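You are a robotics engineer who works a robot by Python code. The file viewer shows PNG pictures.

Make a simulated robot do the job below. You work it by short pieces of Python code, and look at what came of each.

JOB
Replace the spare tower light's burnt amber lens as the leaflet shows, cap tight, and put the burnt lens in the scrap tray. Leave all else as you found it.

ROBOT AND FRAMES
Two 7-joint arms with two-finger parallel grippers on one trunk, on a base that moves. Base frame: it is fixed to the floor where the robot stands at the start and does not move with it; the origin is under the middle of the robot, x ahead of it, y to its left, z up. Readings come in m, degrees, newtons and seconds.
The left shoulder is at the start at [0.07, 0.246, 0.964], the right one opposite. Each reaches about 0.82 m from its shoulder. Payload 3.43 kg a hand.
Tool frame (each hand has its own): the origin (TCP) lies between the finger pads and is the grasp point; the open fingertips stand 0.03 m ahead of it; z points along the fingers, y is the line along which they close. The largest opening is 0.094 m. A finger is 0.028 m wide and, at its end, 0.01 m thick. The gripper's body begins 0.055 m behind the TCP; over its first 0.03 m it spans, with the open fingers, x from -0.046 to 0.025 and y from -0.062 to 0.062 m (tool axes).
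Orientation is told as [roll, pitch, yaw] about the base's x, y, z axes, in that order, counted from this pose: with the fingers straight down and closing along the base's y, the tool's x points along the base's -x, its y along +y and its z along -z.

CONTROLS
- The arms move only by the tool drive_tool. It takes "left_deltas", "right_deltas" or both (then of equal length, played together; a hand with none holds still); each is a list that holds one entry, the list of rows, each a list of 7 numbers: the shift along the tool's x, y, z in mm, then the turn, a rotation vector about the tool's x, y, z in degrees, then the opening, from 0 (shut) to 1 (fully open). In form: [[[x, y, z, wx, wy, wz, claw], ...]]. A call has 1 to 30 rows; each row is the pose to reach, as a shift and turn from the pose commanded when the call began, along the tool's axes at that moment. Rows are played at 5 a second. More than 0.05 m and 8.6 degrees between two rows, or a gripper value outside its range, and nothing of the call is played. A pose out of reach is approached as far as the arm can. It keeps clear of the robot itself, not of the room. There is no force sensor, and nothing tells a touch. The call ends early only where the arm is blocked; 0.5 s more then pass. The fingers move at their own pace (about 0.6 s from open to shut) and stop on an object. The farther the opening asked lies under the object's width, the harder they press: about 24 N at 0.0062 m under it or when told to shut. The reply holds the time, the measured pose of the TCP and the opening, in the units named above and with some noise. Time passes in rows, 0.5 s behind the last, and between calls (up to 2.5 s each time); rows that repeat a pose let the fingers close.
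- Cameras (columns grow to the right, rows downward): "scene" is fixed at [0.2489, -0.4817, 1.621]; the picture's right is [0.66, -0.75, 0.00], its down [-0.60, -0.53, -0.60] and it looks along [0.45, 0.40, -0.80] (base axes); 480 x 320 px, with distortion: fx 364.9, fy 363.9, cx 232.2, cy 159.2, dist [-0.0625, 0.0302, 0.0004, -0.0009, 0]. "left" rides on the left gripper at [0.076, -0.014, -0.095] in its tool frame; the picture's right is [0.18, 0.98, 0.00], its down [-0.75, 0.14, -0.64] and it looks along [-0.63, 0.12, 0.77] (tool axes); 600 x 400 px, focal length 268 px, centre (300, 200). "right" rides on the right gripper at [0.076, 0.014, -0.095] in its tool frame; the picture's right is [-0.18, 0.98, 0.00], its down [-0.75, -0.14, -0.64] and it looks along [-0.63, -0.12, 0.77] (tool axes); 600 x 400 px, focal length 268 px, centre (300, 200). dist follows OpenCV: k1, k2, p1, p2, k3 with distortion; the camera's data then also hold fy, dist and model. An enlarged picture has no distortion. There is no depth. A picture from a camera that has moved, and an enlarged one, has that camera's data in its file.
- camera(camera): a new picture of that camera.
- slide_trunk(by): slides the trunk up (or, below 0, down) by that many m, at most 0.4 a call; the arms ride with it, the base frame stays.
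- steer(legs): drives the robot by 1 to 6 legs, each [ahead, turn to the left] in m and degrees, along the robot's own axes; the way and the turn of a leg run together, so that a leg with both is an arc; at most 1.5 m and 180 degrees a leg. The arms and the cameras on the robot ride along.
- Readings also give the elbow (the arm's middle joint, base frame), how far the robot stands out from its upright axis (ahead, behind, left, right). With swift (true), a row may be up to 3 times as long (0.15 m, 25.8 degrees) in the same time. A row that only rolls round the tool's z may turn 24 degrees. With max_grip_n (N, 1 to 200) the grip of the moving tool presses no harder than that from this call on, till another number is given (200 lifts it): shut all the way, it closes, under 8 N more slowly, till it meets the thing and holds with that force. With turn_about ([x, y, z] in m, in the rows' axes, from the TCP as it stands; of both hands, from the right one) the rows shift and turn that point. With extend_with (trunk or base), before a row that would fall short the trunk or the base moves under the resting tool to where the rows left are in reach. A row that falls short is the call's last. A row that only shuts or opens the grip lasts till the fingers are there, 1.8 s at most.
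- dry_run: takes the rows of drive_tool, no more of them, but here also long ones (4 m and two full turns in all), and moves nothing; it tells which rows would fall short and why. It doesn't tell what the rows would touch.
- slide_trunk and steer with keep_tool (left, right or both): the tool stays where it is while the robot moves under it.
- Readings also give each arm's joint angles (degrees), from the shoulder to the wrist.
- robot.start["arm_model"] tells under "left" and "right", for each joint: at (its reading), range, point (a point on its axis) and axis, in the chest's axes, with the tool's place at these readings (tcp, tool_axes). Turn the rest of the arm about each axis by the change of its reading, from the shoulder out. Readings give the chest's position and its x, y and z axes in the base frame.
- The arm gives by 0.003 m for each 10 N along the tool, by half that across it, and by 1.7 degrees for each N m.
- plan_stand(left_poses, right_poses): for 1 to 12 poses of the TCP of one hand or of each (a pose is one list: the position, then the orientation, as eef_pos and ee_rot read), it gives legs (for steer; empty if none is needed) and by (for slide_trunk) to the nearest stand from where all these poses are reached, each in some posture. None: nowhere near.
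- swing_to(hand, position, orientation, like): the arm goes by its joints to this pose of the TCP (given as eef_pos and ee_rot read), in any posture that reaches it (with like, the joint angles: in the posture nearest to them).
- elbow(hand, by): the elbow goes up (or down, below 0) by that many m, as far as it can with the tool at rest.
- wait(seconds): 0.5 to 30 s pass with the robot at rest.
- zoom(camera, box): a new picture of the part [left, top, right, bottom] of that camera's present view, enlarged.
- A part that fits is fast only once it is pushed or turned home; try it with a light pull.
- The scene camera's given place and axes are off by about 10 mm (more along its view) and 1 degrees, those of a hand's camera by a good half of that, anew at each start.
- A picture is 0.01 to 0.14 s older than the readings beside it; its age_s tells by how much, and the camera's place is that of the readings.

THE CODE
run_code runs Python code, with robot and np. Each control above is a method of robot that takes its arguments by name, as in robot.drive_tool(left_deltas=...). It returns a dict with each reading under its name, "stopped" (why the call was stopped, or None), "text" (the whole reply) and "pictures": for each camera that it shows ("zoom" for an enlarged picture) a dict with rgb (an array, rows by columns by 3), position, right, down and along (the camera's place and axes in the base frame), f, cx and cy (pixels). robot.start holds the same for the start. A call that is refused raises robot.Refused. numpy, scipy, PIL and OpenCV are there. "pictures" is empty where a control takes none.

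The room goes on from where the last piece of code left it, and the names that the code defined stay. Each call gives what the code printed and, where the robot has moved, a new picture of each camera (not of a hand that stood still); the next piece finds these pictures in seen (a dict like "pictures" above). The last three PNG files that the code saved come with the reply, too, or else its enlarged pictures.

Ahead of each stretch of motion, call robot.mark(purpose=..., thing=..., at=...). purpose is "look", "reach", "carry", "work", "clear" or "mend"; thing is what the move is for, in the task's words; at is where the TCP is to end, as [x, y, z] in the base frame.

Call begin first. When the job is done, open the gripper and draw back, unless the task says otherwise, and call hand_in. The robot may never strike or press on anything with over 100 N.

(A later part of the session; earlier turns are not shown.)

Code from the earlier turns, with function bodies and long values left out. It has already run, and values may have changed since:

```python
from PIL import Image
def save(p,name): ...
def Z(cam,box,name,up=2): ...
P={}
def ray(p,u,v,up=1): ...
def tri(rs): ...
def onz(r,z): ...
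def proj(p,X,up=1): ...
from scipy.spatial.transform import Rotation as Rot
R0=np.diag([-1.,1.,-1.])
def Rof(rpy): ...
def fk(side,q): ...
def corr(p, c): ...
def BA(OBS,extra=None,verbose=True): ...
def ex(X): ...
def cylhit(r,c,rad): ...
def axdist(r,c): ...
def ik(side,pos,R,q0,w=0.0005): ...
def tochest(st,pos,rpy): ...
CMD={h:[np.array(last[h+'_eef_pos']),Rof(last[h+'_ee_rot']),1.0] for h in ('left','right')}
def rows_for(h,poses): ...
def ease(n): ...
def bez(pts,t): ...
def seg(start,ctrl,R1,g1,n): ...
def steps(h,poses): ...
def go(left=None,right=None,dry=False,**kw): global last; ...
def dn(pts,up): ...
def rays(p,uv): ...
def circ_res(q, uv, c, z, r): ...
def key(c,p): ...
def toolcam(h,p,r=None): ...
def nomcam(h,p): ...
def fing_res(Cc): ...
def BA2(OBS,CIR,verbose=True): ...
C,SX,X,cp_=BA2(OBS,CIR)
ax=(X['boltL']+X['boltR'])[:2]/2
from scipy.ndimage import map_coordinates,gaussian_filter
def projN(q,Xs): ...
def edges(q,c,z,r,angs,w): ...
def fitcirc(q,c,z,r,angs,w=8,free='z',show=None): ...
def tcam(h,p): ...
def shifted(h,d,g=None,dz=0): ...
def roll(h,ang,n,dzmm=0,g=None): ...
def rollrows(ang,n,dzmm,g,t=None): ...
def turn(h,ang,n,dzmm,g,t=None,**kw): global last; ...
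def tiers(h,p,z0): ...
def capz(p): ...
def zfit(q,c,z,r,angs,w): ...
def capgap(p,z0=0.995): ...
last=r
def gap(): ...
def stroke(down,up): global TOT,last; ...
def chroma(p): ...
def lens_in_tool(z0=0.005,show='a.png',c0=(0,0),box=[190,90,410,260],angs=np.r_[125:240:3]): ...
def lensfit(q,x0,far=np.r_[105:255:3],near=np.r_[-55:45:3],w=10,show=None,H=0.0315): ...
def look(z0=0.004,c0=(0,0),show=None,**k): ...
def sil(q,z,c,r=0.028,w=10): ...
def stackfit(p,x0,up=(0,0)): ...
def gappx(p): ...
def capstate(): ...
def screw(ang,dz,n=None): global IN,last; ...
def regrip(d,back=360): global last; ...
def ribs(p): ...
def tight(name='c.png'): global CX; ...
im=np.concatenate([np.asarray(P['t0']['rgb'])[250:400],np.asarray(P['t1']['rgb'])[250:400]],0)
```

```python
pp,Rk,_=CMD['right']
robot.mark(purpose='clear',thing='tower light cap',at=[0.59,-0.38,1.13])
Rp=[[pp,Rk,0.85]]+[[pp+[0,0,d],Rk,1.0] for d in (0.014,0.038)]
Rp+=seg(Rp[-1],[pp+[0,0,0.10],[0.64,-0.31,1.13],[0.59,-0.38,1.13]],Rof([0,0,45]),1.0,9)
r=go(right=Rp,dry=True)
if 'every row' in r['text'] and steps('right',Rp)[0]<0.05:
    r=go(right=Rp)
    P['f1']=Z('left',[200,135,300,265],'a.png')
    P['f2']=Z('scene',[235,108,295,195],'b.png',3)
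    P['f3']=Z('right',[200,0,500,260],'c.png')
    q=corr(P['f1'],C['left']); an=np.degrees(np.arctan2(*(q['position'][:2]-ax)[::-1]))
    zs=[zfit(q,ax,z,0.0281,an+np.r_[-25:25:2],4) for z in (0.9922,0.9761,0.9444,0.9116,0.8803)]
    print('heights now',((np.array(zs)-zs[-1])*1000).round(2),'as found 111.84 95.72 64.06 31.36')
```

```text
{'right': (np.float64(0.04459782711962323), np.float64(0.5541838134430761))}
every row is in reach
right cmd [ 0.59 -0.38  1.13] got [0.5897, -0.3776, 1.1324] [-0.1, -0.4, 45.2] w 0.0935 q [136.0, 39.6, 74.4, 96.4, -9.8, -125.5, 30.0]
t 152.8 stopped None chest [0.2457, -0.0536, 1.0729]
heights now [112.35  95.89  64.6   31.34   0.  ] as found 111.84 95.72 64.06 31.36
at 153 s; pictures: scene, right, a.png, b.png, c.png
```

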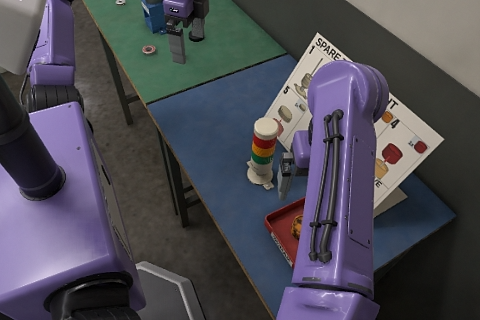

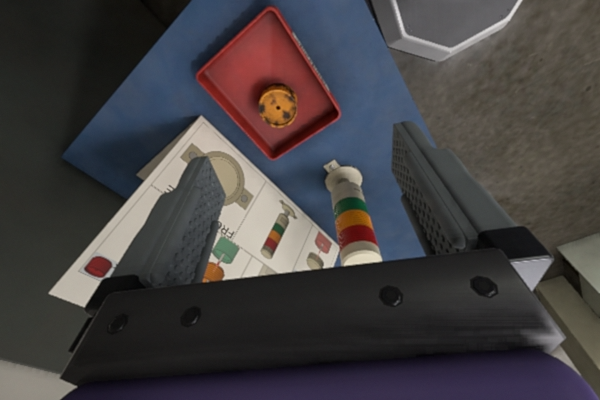

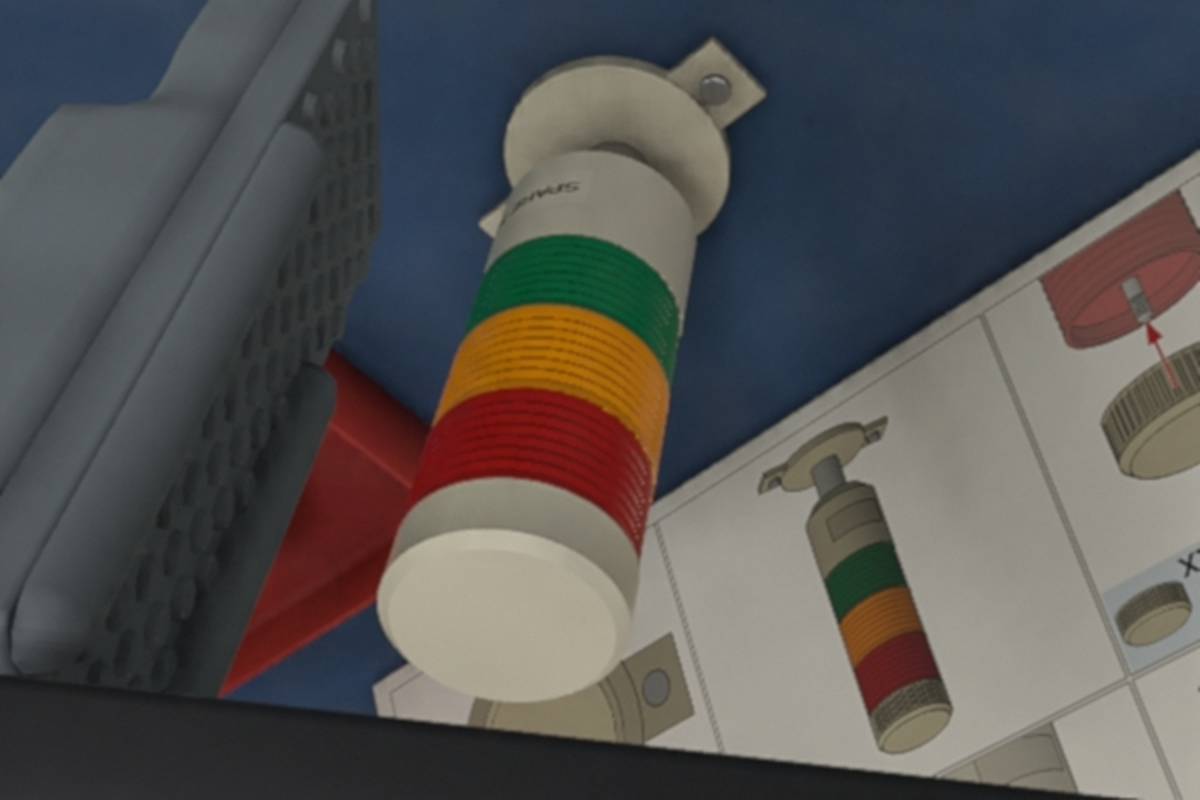

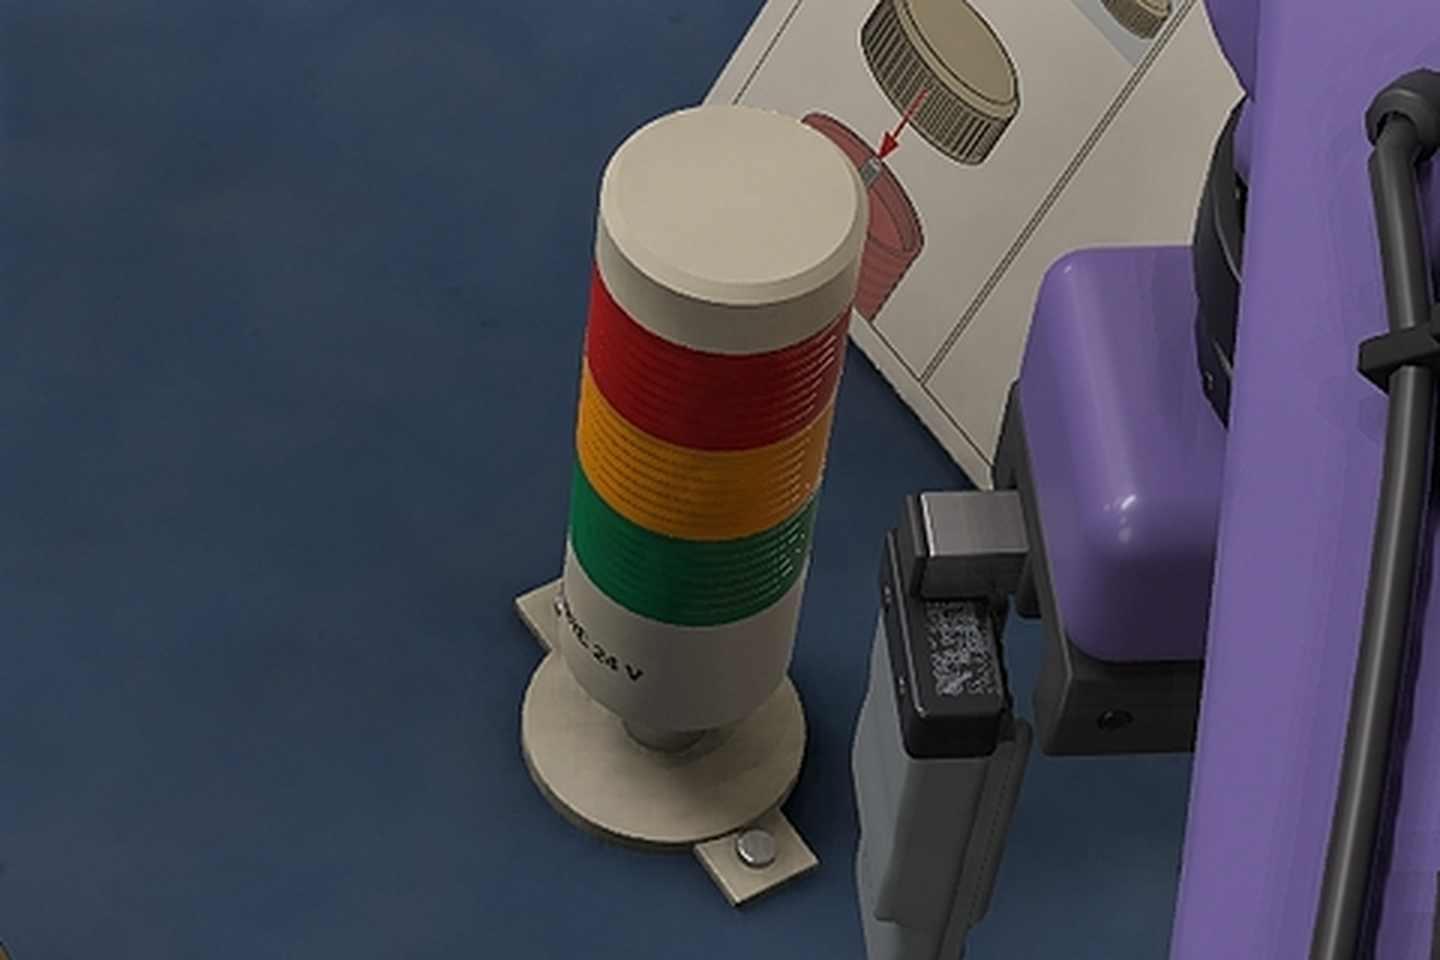

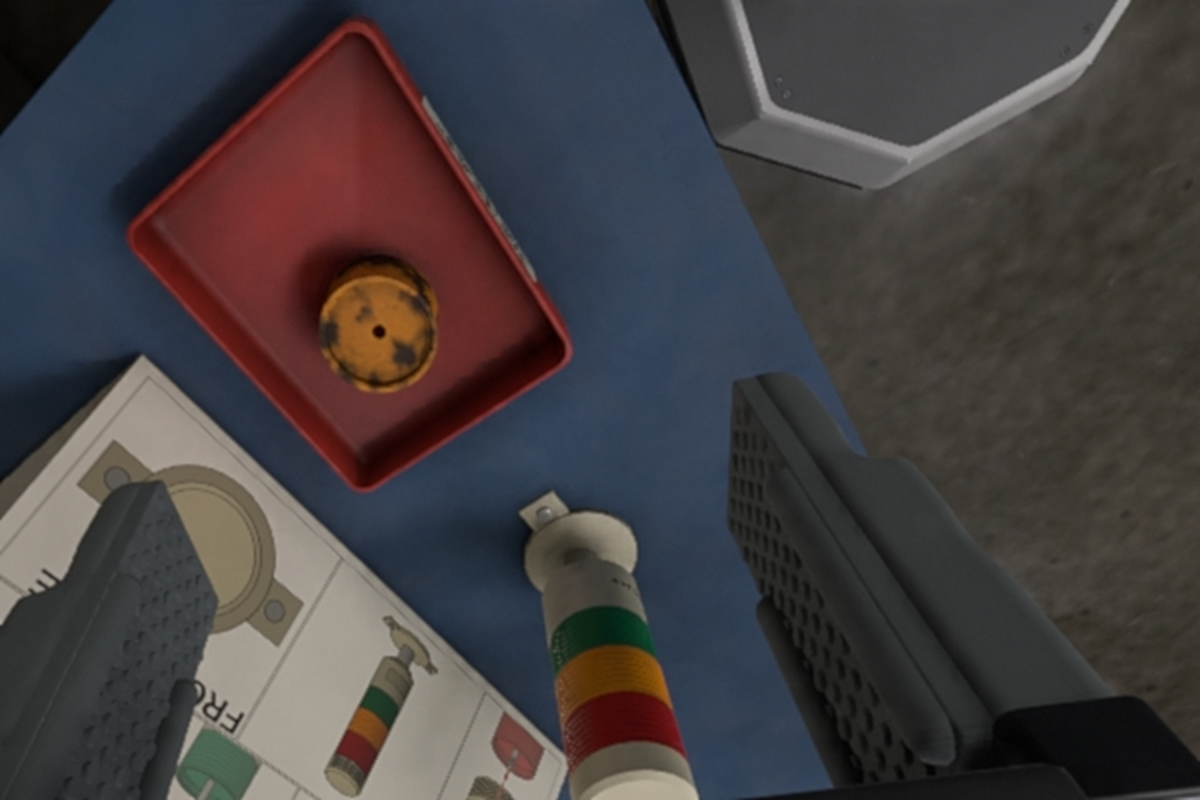

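```python
P['f4']=robot.zoom(camera='scene',box=[222,112,306,196])['pictures']['zoom']
for k in ('s1','f4'):
    q=corr(P[k],C['scene']); an=np.degrees(np.arctan2(*(q['position'][:2]-ax)[::-1]))
    print(k,[round(zfit(q,ax,z,0.0281,an+a,3)*1000,2) for z,a in ((0.9922,np.r_[-30:30:2]),(0.9761,np.r_[-30:30:2]),(0.8803,np.r_[-30:30:2]))])
A=np.asarray(P['s1']['rgb'])[:,150:330];B=np.asarray(P['f4']['rgb'])[:,150:330]
Image.fromarray(np.concatenate([A,B],1).astype(np.uint8)).resize((1080,960),Image.LANCZOS).save('a.png')
```

```text
s1 [np.float64(992.42), np.float64(976.22), np.float64(879.92)]
f4 [np.float64(992.32), np.float64(976.16), np.float64(879.48)]
at 153 s; pictures: a.png
```

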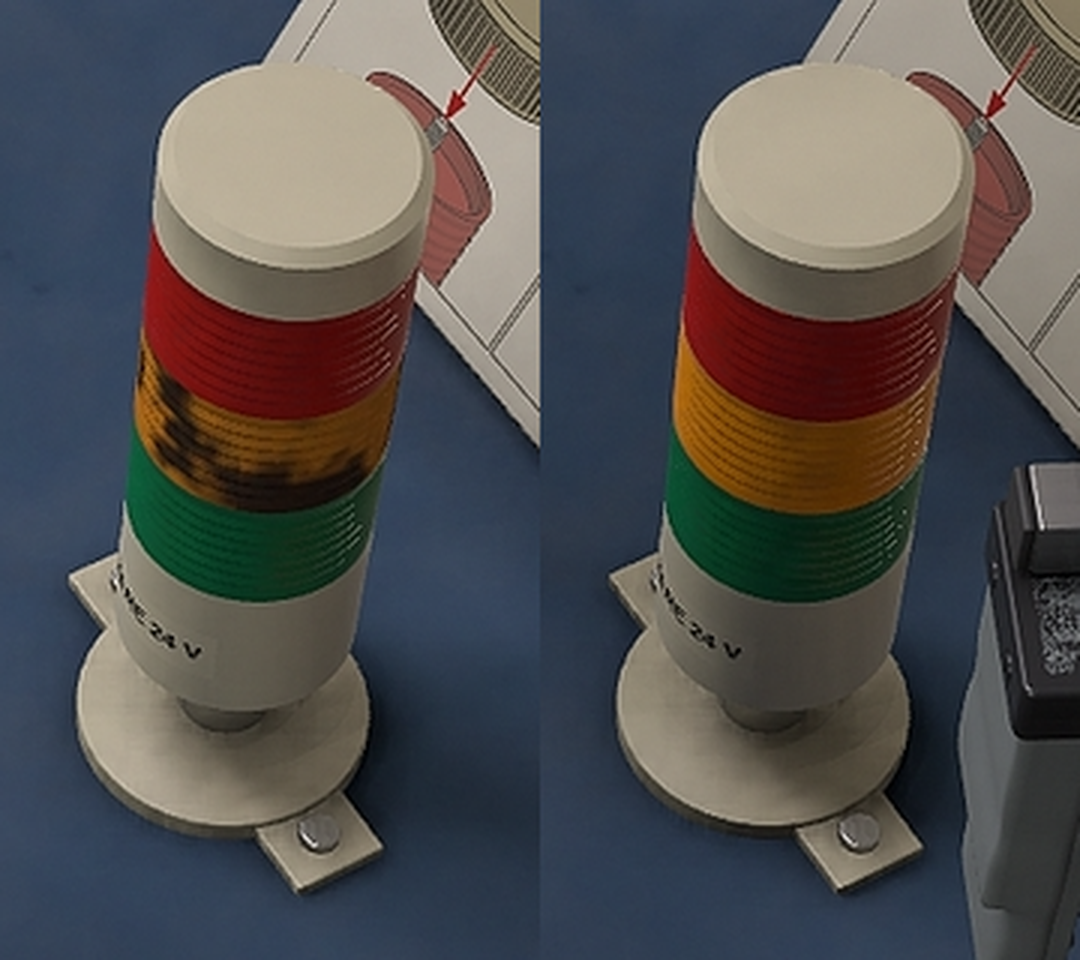

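Request:
hand_in()

```text
Handed in.
```

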